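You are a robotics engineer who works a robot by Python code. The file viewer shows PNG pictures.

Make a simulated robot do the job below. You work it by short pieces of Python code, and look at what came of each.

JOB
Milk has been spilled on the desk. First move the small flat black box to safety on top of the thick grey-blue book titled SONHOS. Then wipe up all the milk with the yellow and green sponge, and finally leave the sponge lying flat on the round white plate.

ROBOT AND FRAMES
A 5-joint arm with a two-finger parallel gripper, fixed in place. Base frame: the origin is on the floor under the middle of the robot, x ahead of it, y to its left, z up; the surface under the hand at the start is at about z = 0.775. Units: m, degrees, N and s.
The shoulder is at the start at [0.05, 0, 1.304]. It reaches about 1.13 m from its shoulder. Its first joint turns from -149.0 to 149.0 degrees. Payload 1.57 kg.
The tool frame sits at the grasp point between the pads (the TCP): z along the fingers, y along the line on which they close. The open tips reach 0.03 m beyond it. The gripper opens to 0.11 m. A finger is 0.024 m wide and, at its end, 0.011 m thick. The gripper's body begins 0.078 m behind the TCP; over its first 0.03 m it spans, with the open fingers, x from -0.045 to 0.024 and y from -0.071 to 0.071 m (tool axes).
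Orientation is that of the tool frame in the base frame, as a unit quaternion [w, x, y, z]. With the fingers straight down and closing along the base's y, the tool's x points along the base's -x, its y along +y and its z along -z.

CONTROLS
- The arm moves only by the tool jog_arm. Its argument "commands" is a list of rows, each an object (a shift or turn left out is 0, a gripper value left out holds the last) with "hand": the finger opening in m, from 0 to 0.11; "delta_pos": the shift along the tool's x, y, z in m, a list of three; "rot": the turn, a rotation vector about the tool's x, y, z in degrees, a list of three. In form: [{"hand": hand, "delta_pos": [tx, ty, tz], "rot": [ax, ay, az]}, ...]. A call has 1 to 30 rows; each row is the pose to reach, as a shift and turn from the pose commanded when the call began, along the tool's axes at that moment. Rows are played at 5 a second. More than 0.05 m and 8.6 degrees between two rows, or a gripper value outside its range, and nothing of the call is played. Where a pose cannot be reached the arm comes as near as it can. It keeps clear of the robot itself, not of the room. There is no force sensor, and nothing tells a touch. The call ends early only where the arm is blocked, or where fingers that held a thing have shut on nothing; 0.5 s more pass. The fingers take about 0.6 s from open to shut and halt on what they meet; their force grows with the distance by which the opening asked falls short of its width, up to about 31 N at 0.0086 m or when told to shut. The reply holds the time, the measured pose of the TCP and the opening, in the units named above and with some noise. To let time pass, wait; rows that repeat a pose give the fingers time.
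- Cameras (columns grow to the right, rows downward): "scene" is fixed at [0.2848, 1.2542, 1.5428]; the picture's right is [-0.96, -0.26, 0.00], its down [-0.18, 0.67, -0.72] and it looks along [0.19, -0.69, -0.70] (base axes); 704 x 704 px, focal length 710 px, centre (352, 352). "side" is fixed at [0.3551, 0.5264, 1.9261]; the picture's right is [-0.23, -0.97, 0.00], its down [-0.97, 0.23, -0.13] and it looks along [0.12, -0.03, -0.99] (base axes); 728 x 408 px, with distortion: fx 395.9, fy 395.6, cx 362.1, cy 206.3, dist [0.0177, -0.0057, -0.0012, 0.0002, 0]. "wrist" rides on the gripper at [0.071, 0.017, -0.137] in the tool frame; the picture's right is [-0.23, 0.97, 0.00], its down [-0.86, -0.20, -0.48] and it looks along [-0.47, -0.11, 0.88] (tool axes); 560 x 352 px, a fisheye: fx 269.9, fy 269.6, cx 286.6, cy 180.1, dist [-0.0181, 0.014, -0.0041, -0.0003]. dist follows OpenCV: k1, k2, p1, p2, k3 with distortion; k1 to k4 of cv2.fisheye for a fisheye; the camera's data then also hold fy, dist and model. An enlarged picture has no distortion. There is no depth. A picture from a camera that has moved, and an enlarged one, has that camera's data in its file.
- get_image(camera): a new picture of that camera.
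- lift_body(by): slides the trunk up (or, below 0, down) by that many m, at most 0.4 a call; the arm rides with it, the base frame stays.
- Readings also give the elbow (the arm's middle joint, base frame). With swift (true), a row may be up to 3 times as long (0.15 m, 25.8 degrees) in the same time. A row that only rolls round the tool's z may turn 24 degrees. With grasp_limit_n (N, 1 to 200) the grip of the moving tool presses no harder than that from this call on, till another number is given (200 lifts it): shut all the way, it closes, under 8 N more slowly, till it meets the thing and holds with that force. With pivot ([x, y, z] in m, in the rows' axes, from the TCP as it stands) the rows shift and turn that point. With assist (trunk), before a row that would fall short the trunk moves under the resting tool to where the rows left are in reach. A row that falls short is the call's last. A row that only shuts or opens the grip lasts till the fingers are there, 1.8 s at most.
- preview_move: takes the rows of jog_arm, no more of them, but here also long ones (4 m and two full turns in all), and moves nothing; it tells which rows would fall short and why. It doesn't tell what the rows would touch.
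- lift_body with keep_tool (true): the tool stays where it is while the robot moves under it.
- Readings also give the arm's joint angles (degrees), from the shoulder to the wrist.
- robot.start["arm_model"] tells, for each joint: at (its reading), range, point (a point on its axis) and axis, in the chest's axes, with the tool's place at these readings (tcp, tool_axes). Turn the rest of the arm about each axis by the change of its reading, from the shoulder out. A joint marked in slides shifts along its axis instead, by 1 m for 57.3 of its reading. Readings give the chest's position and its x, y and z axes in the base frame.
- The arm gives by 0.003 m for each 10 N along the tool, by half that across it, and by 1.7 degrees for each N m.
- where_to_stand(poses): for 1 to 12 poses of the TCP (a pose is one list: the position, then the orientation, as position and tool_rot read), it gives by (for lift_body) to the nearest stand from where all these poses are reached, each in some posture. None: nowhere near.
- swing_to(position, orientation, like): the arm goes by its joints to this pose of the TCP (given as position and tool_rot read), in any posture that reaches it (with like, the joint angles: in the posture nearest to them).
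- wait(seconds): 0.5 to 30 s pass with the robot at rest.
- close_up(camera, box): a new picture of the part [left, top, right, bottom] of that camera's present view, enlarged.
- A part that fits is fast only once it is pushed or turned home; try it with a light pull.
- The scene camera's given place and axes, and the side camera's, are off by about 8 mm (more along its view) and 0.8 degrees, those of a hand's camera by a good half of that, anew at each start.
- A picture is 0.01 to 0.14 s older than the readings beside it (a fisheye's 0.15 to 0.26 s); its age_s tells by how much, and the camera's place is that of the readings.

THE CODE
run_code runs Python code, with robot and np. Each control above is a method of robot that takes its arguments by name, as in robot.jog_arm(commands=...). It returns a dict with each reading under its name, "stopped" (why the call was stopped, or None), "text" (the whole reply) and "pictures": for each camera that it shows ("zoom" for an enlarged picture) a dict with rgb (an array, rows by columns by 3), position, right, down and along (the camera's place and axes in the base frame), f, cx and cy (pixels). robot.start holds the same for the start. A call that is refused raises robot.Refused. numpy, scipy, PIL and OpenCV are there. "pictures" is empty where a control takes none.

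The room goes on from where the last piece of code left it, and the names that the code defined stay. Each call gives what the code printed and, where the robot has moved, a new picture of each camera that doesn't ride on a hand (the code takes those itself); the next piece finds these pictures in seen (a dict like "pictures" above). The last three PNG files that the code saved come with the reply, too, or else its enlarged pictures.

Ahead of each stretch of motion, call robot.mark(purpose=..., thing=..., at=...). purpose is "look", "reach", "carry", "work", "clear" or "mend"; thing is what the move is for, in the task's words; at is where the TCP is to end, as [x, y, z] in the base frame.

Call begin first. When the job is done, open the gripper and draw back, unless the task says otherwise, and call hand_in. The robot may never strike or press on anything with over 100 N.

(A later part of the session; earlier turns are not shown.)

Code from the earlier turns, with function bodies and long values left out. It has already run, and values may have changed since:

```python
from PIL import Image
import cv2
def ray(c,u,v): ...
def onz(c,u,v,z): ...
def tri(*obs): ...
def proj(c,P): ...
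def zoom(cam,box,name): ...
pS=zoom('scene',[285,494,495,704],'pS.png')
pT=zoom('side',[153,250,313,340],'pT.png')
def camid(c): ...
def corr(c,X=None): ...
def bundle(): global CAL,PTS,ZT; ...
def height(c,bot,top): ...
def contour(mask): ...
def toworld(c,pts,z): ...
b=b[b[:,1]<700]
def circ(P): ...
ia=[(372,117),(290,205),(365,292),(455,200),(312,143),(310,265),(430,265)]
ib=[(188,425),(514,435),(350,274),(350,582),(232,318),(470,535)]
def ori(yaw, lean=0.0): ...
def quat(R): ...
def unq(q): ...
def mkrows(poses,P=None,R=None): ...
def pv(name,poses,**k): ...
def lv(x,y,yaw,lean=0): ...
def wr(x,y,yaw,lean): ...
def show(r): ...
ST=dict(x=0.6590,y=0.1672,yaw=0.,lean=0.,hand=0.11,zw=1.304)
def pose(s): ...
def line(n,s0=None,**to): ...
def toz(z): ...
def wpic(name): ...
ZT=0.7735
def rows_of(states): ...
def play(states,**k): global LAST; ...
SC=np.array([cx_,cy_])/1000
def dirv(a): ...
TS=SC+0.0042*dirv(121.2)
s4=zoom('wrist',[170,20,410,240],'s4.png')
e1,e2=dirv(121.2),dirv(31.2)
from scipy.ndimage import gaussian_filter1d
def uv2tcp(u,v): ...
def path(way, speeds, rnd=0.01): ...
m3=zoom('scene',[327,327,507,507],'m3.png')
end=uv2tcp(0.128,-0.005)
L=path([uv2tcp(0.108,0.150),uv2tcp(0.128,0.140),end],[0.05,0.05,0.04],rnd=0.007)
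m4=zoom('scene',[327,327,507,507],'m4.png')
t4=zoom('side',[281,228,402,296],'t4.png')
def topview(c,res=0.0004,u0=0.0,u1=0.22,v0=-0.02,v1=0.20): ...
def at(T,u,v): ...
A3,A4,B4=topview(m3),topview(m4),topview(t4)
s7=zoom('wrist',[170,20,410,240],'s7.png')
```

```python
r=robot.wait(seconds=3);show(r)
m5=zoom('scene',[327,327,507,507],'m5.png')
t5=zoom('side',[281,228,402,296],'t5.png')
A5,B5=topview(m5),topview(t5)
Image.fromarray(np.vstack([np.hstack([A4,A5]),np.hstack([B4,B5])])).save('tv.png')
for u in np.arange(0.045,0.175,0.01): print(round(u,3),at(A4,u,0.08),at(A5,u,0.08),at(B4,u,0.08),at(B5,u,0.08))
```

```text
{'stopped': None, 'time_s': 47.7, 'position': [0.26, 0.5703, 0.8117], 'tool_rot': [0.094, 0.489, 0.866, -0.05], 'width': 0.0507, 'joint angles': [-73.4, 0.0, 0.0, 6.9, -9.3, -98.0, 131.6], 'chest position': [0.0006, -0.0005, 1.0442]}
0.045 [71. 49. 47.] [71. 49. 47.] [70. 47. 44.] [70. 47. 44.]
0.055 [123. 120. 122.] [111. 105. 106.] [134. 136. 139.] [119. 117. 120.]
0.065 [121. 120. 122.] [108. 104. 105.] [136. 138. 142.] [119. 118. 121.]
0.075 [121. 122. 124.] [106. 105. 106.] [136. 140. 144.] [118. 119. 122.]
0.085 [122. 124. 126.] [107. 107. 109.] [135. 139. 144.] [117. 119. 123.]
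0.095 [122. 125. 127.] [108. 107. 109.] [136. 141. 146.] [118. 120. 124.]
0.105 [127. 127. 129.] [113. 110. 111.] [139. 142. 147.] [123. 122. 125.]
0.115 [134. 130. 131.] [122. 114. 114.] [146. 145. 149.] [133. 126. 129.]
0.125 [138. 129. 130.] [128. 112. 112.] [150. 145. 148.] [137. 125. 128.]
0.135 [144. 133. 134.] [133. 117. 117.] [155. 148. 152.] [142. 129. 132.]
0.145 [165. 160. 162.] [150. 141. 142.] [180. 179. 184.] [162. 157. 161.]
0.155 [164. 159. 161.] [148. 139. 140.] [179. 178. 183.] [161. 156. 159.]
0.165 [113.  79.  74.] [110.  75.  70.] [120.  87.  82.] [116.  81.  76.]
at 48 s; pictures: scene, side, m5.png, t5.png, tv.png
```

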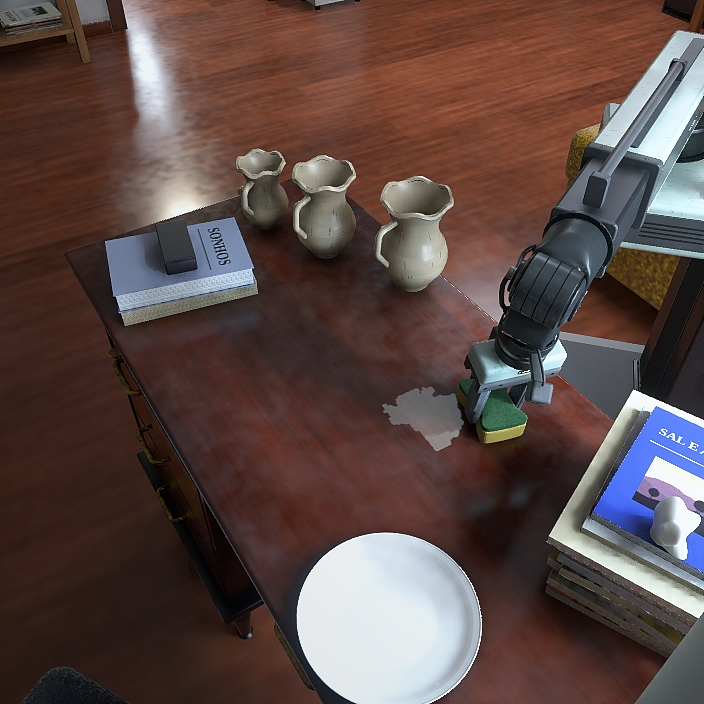

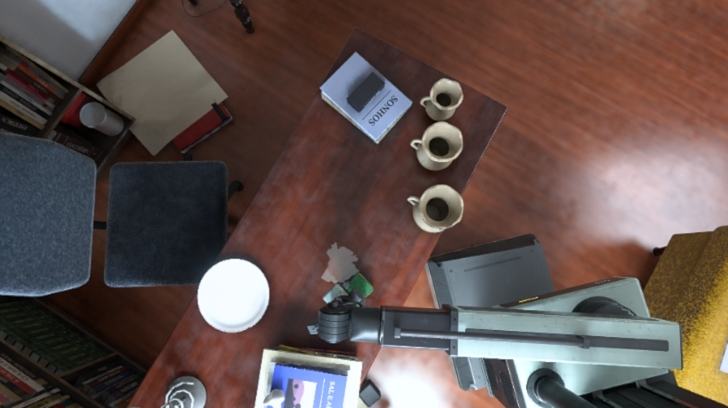

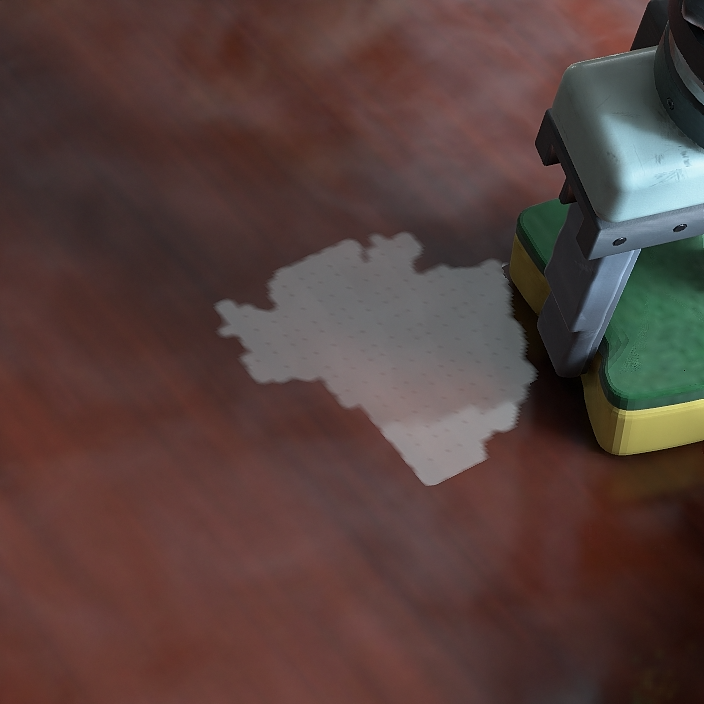

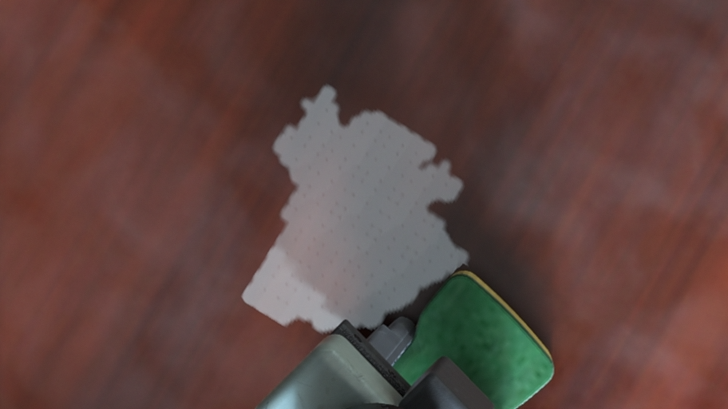

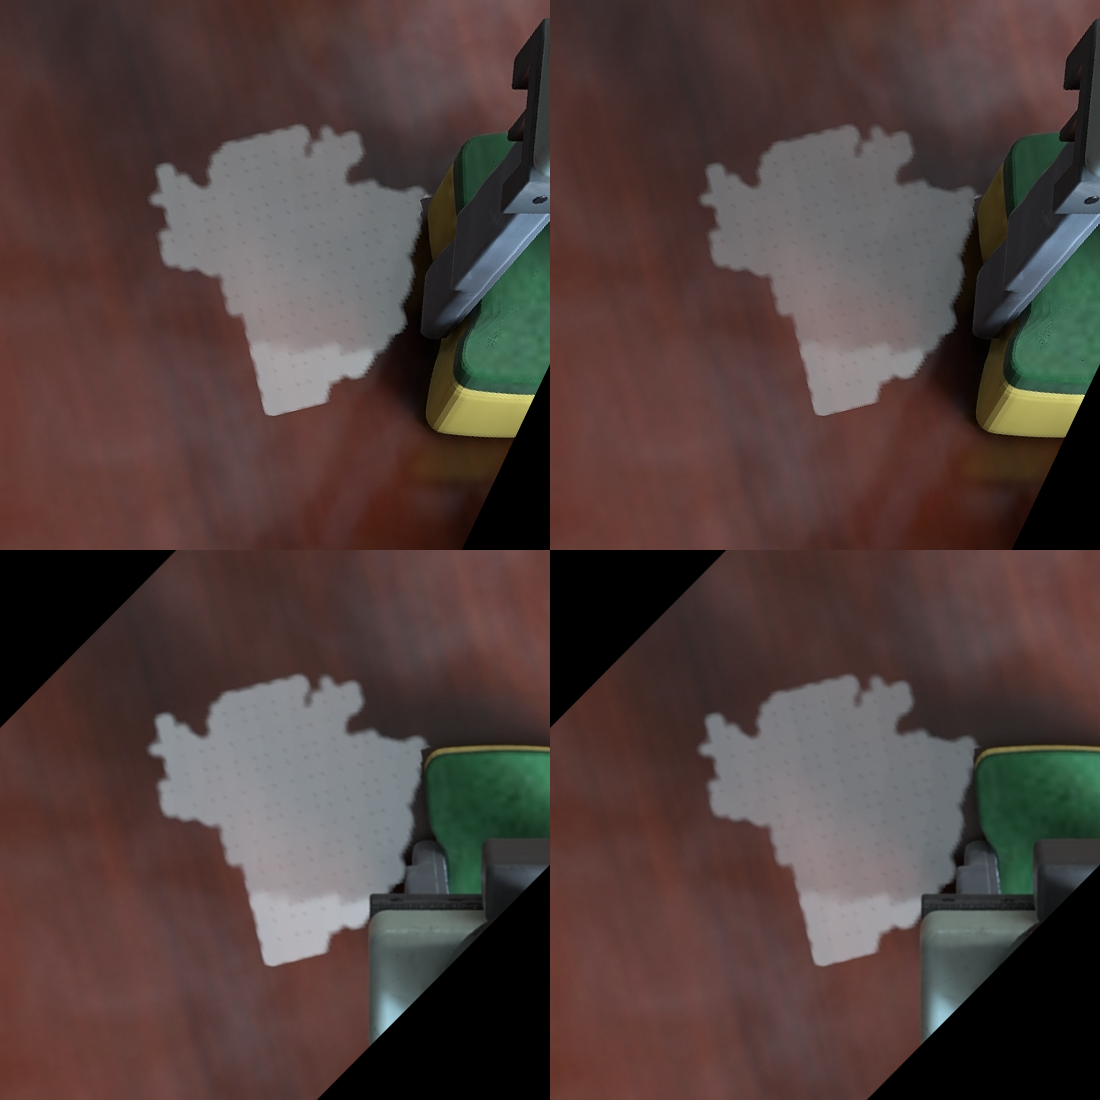

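```python
for z in (0.79,0.795,0.8): print(z,circ(toworld(pT,contour(pT['rgb'].astype(int)[...,2]>120)[::5],z)),circ(toworld(pS,b[::5],z)))
for z in (0.775,0.78,0.785): print(z,circ(toworld(pT,ia,z)),circ(toworld(pS,ib,z)))
PC=np.array([0.3362,0.8968]);YP=46.
TP=PC-0.0042*dirv(YP)
def trap(n,ramp=4,**to):
    v=np.array([min(1,(i+0.7)/ramp,(n-i-0.5)/ramp) for i in range(n)]);U=np.cumsum(v)/v.sum()
    return [{k:(q+(to[k]-q)*u if k in to else q) for k,q in ST.items()} for u in U]
L=trap(18,x=TP[0],y=TP[1],yaw=YP)
print([wr(s_['x'],s_['y'],s_['yaw'],-12)[0] for s_ in L],np.diff([s_['yaw'] for s_ in L]).max())
t=robot.preview_move(commands=rows_of(L))['text'];print(t);assert 'every row' in t
robot.mark(purpose='carry',thing='yellow and green sponge',at=[float(TP[0]),float(TP[1]),0.821])
r=toz(0.860)
r=play(trap(18,x=TP[0],y=TP[1],yaw=YP))
m6=zoom('scene',[327,327,527,527],'m6.png')
p2=zoom('scene',[285,494,495,704],'p2.png')
p3=zoom('wrist',[110,0,470,260],'p3.png')
```

```text
0.79 (array([0.3369, 0.8993]), np.float64(0.10034449734818074), np.float64(0.00025485340117480966)) (array([0.3369, 0.8951]), np.float64(0.10004185000704278), np.float64(0.0002596021238316753))
0.795 (array([0.337 , 0.8976]), np.float64(0.09990346361904127), np.float64(0.00025373327053612087)) (array([0.3366, 0.8975]), np.float64(0.09936958983420263), np.float64(0.00025785765220680295))
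0.8 (array([0.3371, 0.896 ]), np.float64(0.09946242988990393), np.float64(0.00025261313989743305)) (array([0.3362, 0.8998]), np.float64(0.09869732966136079), np.float64(0.0002561131805819315))
0.775 (array([0.336 , 0.8994]), np.float64(0.05317534733414629), np.float64(0.0009793033463150593)) (array([0.3358, 0.8946]), np.float64(0.05290320648774091), np.float64(0.0005536565600948676))
0.78 (array([0.3361, 0.8978]), np.float64(0.0529446728412813), np.float64(0.00097505513141668)) (array([0.3354, 0.897 ]), np.float64(0.05255473308030246), np.float64(0.0005500096244769136))
0.785 (array([0.3362, 0.8961]), np.float64(0.052713998348423746), np.float64(0.0009708069165182788)) (array([0.3351, 0.8993]), np.float64(0.05220625967285342), np.float64(0.0005463626888589766))
[0.6433, 0.6511, 0.6633, 0.6798, 0.6972, 0.7144, 0.7314, 0.7484, 0.7654, 0.7825, 0.7999, 0.8176, 0.8357, 0.8543, 0.8712, 0.8835, 0.891, 0.8936] 7.380281690140848
every row is in reach
{'stopped': None, 'time_s': 48.7, 'position': [0.2586, 0.5709, 0.8612], 'tool_rot': [0.093, 0.488, 0.867, -0.052], 'width': 0.0506, 'joint angles': [-73.4, 0.0, 0.0, 6.9, -9.1, -98.1, 131.5], 'chest position': [-0.0001, -0.0005, 1.0935]}
  aim [0.2591 0.5708 0.86  ]
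{'stopped': None, 'time_s': 52.7, 'position': [0.3333, 0.893, 0.8606], 'tool_rot': [0.096, -0.388, 0.916, 0.041], 'width': 0.0506, 'joint angles': [-73.8, 0.0, 0.0, 21.3, -5.7, -79.4, 28.4], 'chest position': [0.0003, 0.0016, 1.0936]}
  aim [0.3333 0.8938 0.86  ] eul [ 0.01  0.04 -0.08]
at 53 s; pictures: scene, side, m6.png, p2.png, p3.png
```

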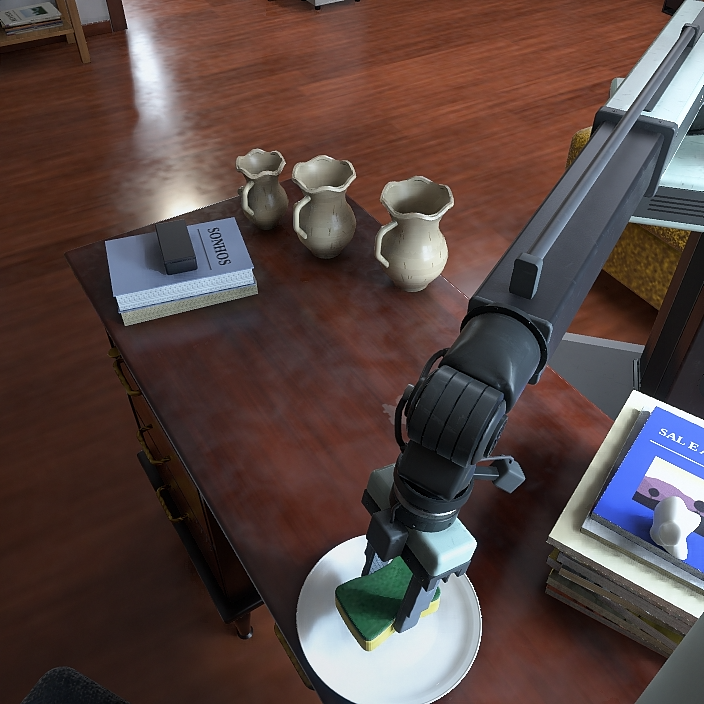

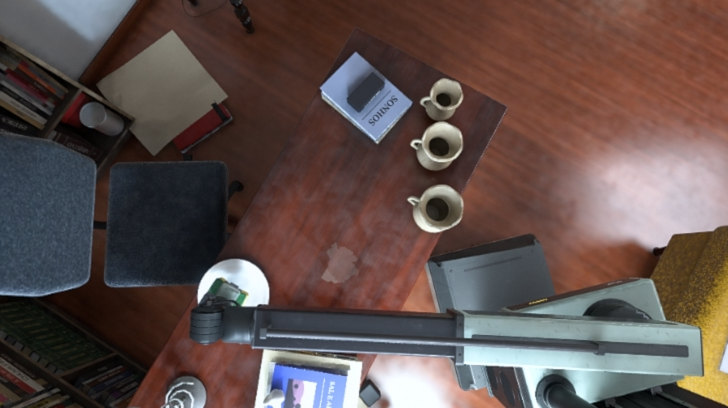

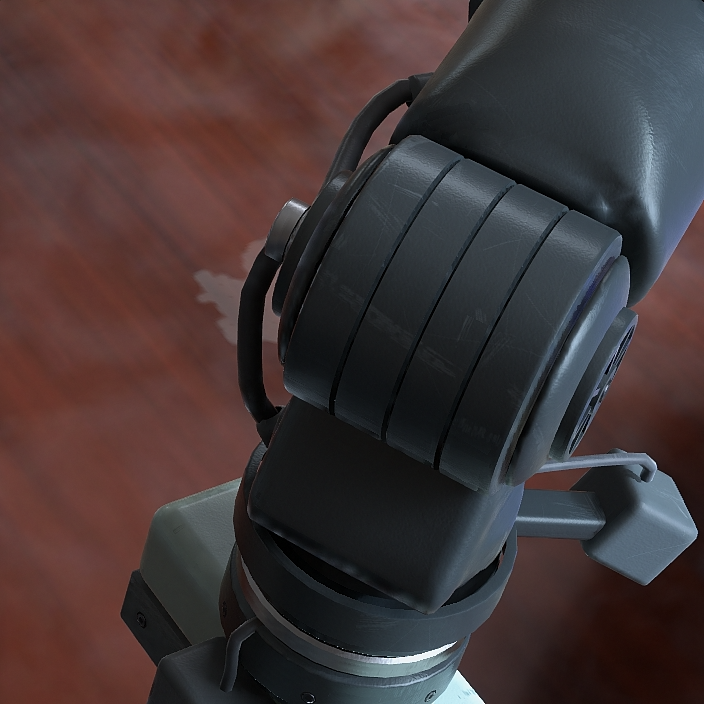

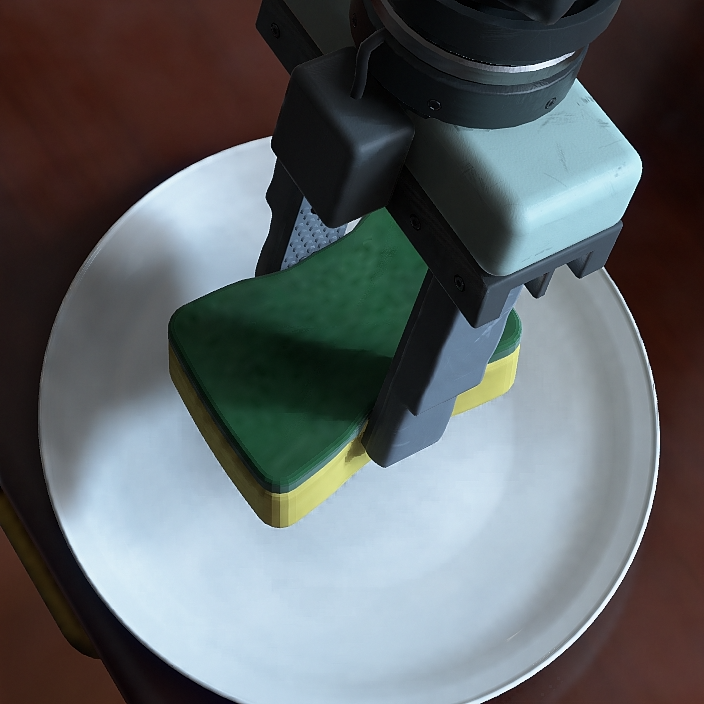

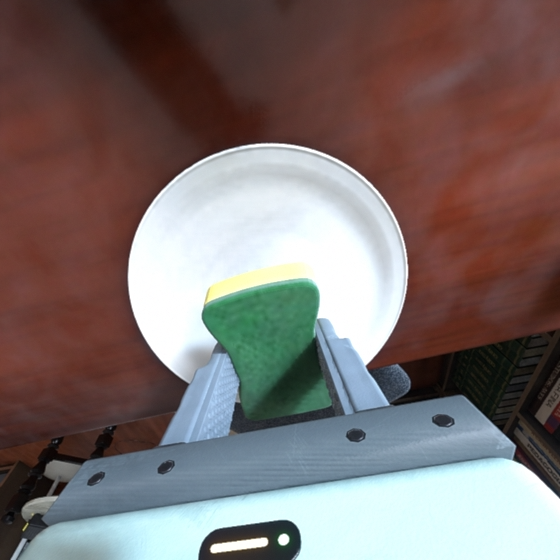

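```python
s9=zoom('wrist',[170,20,410,240],'s9.png')
r=toz(0.8205)
s10=zoom('wrist',[170,20,410,240],'s9.png')
Image.fromarray(np.hstack([s4['rgb'],s9['rgb'],s10['rgb']])).save('s9.png')
p4=zoom('scene',[285,494,495,704],'p4.png')
t6=zoom('side',[261,215,441,316],'t6.png')
```

```text
{'stopped': None, 'time_s': 53.7, 'position': [0.3334, 0.894, 0.8208], 'tool_rot': [0.097, -0.387, 0.916, 0.041], 'width': 0.0507, 'joint angles': [-73.8, 0.0, 0.0, 21.3, -5.7, -79.3, 28.4], 'chest position': [-0.0002, 0.0001, 1.0531]}
  aim [0.3333 0.8938 0.8205]
at 54 s; pictures: scene, side, s9.png, p4.png, t6.png
```

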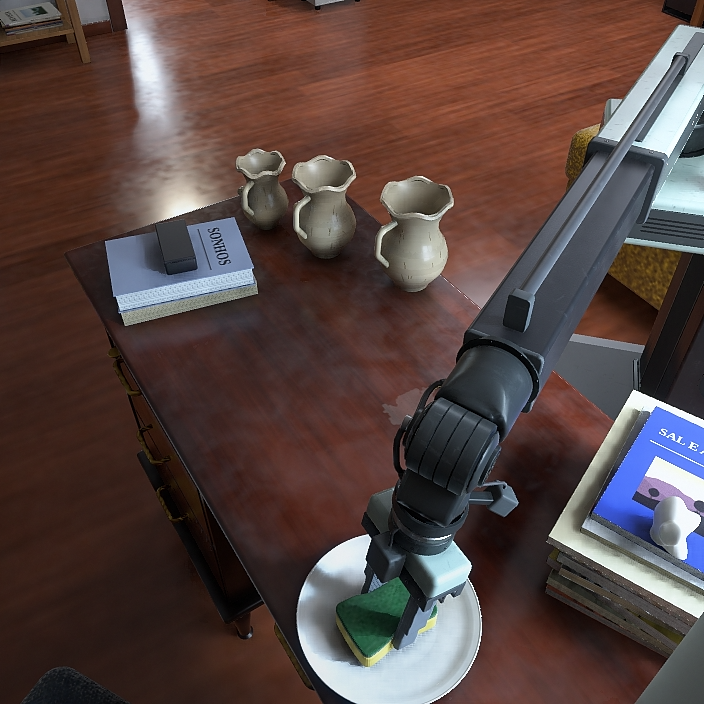

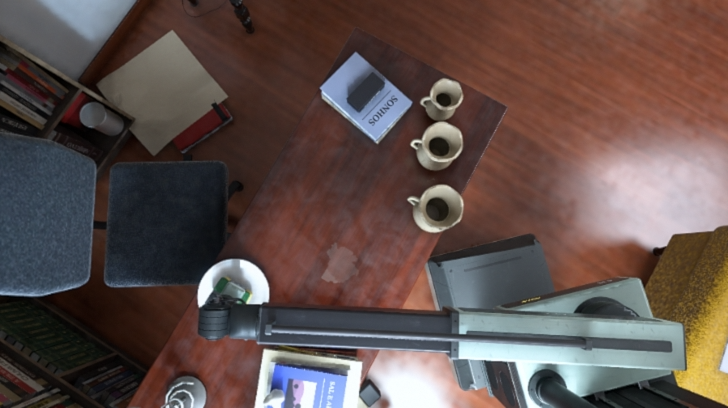

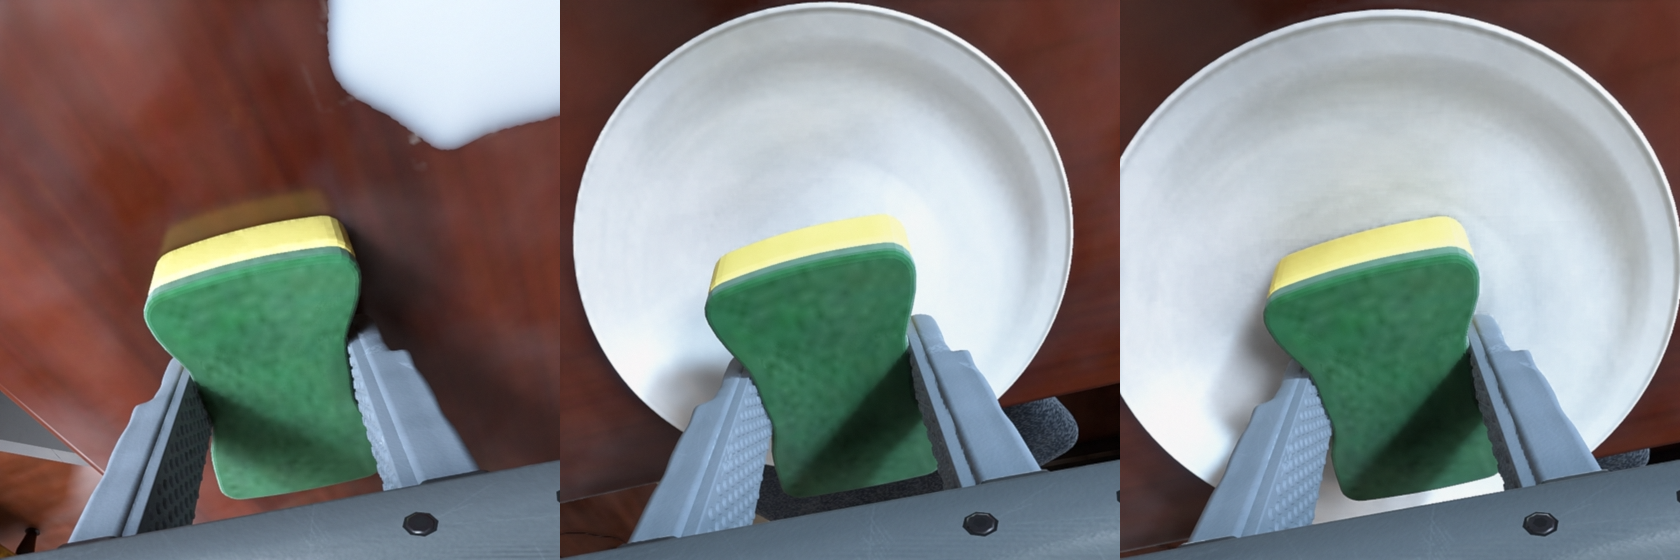

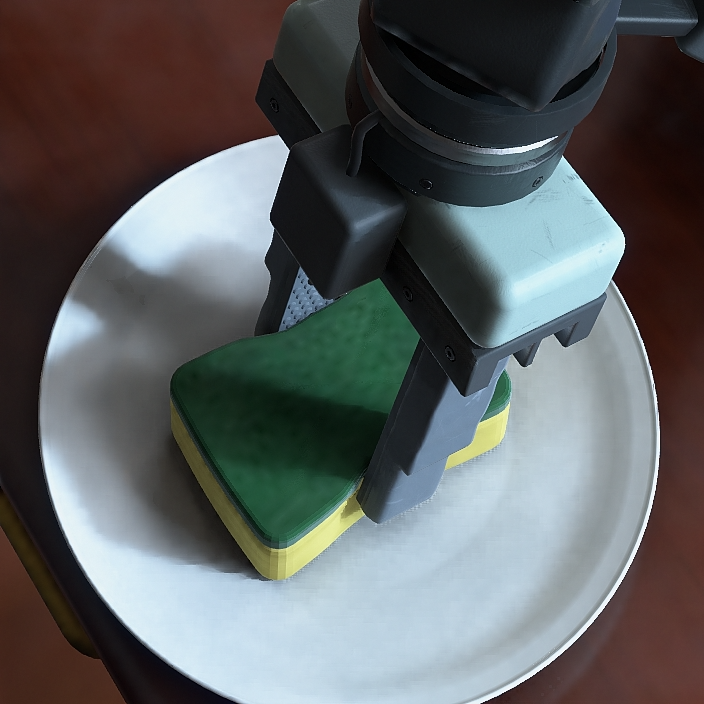

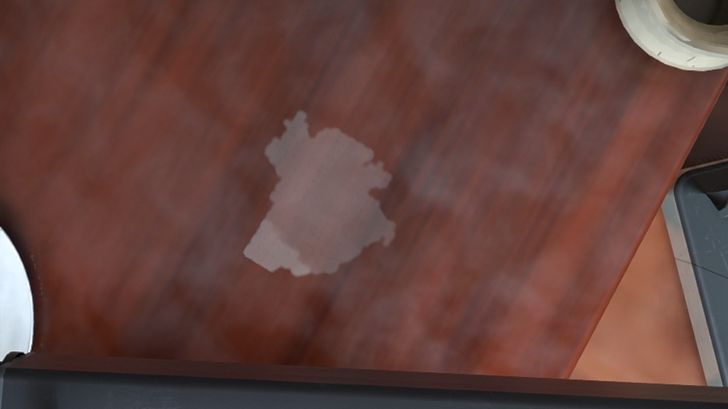

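```python
robot.mark(purpose='clear',thing='yellow and green sponge',at=[float(TP[0]),float(TP[1]),0.97])
r=play([dict(ST,hand=0.09)])
r=toz(0.97)
r=robot.wait(seconds=15);show(r)
t7=zoom('side',[261,215,441,316],'t7.png')
p5=zoom('scene',[285,494,495,704],'p5.png')
p6=zoom('wrist',[170,20,410,240],'p6.png')
```

```text
{'stopped': None, 'time_s': 54.7, 'position': [0.3333, 0.8939, 0.8208], 'tool_rot': [0.097, -0.387, 0.916, 0.041], 'width': 0.0896, 'joint angles': [-73.8, 0.0, 0.0, 21.3, -5.7, -79.3, 28.4], 'chest position': [-0.0002, 0.0002, 1.0532]}
  aim [0.3333 0.8938 0.8205] eul [ 0.07 -0.06 -0.19]
{'stopped': None, 'time_s': 56.8, 'position': [0.3341, 0.8923, 0.9711], 'tool_rot': [0.097, -0.387, 0.916, 0.041], 'width': 0.0896, 'joint angles': [-73.8, 0.0, 0.0, 21.4, -5.7, -79.4, 28.4], 'chest position': [-0.001, 0.0011, 1.2037]}
  aim [0.3333 0.8938 0.97  ]
{'stopped': None, 'time_s': 71.8, 'position': [0.3344, 0.8921, 0.9697], 'tool_rot': [0.097, -0.387, 0.916, 0.041], 'width': 0.0896, 'joint angles': [-73.8, 0.0, 0.0, 21.4, -5.7, -79.3, 28.4], 'chest position': [-0.0001, 0.0002, 1.2028]}
at 72 s; pictures: scene, side, t7.png, p5.png, p6.png
```

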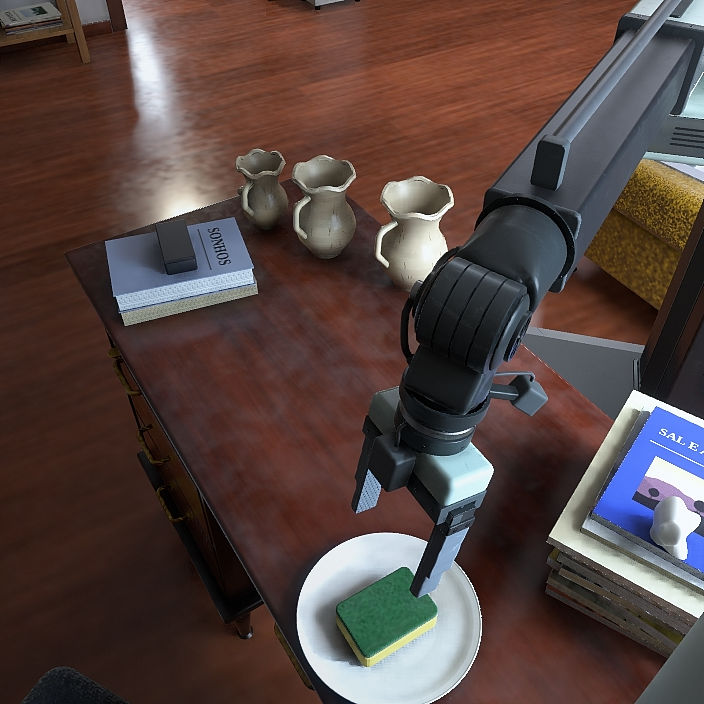

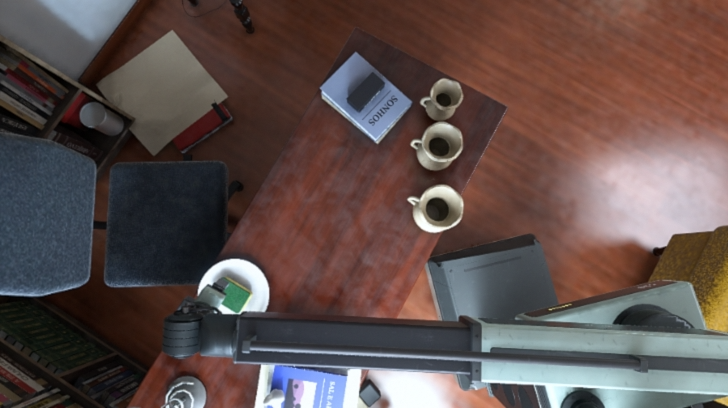

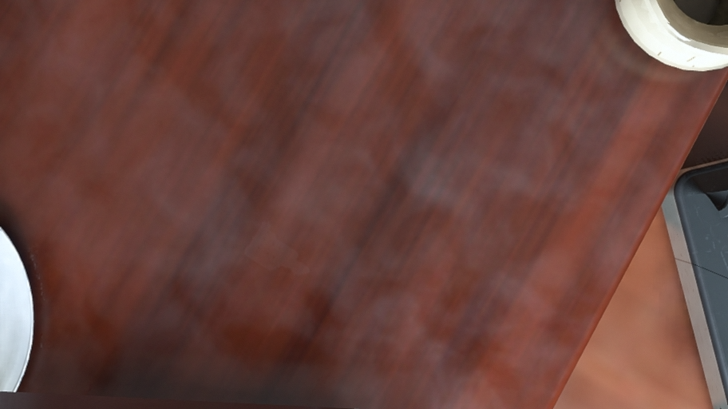

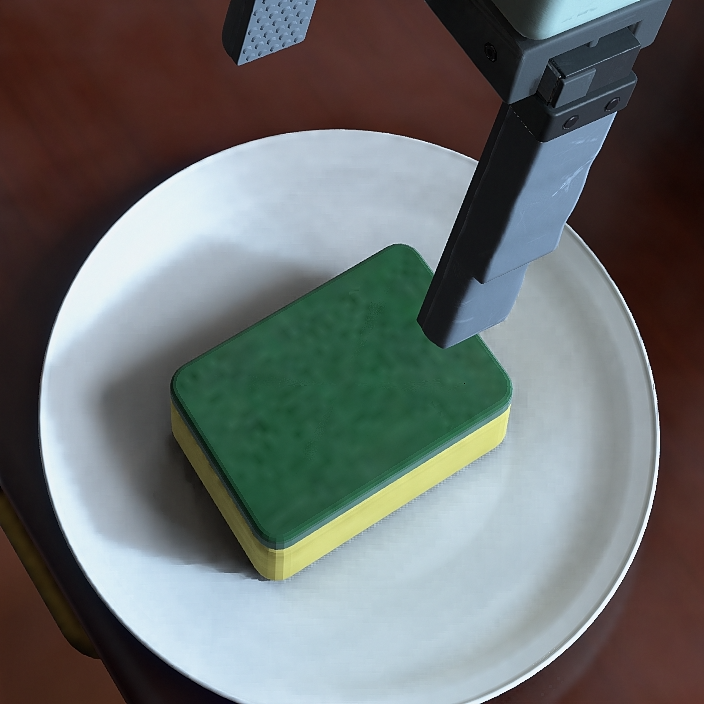

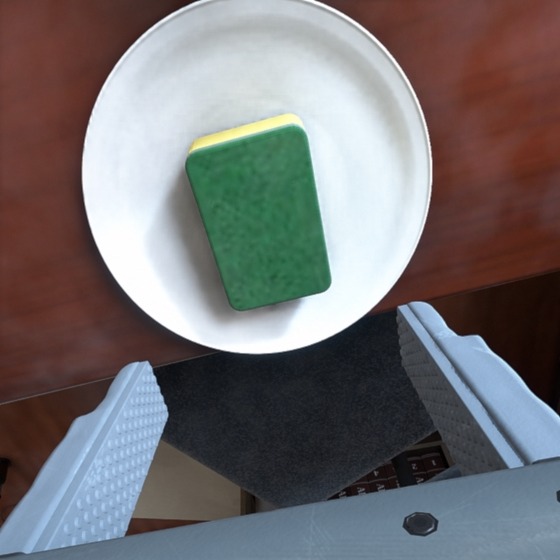

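```python
t8=zoom('side',[281,228,402,296],'t8.png')
w8=wpic('w8.png')
k8=zoom('side',[270,42,466,152],'k8.png')
```

```text
at 72 s; pictures: t8.png, w8.png, k8.png
```

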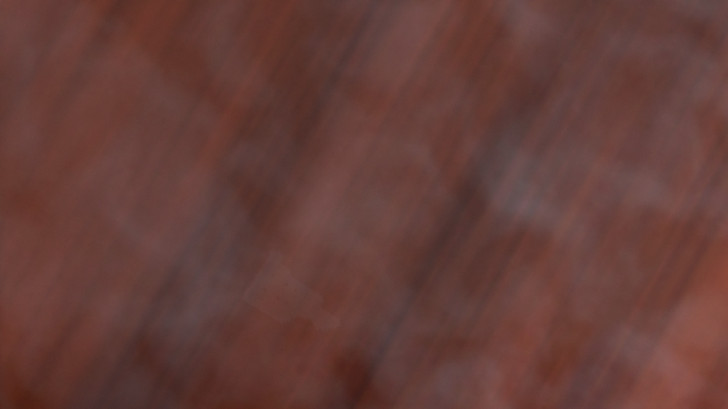

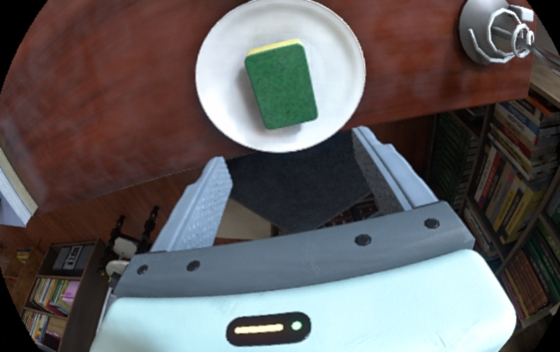

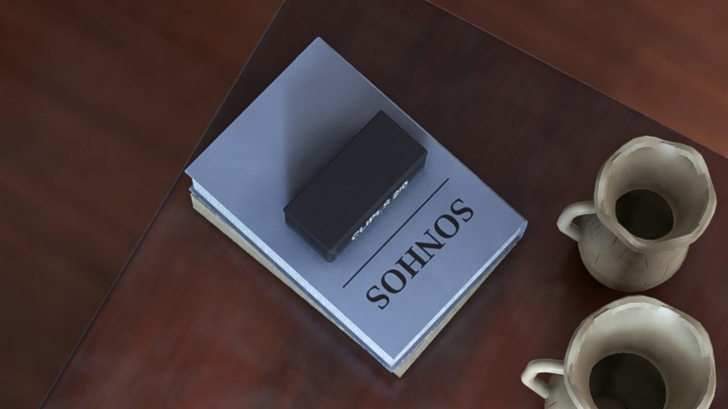

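Request:
hand_in()

```text
Handed in.
```

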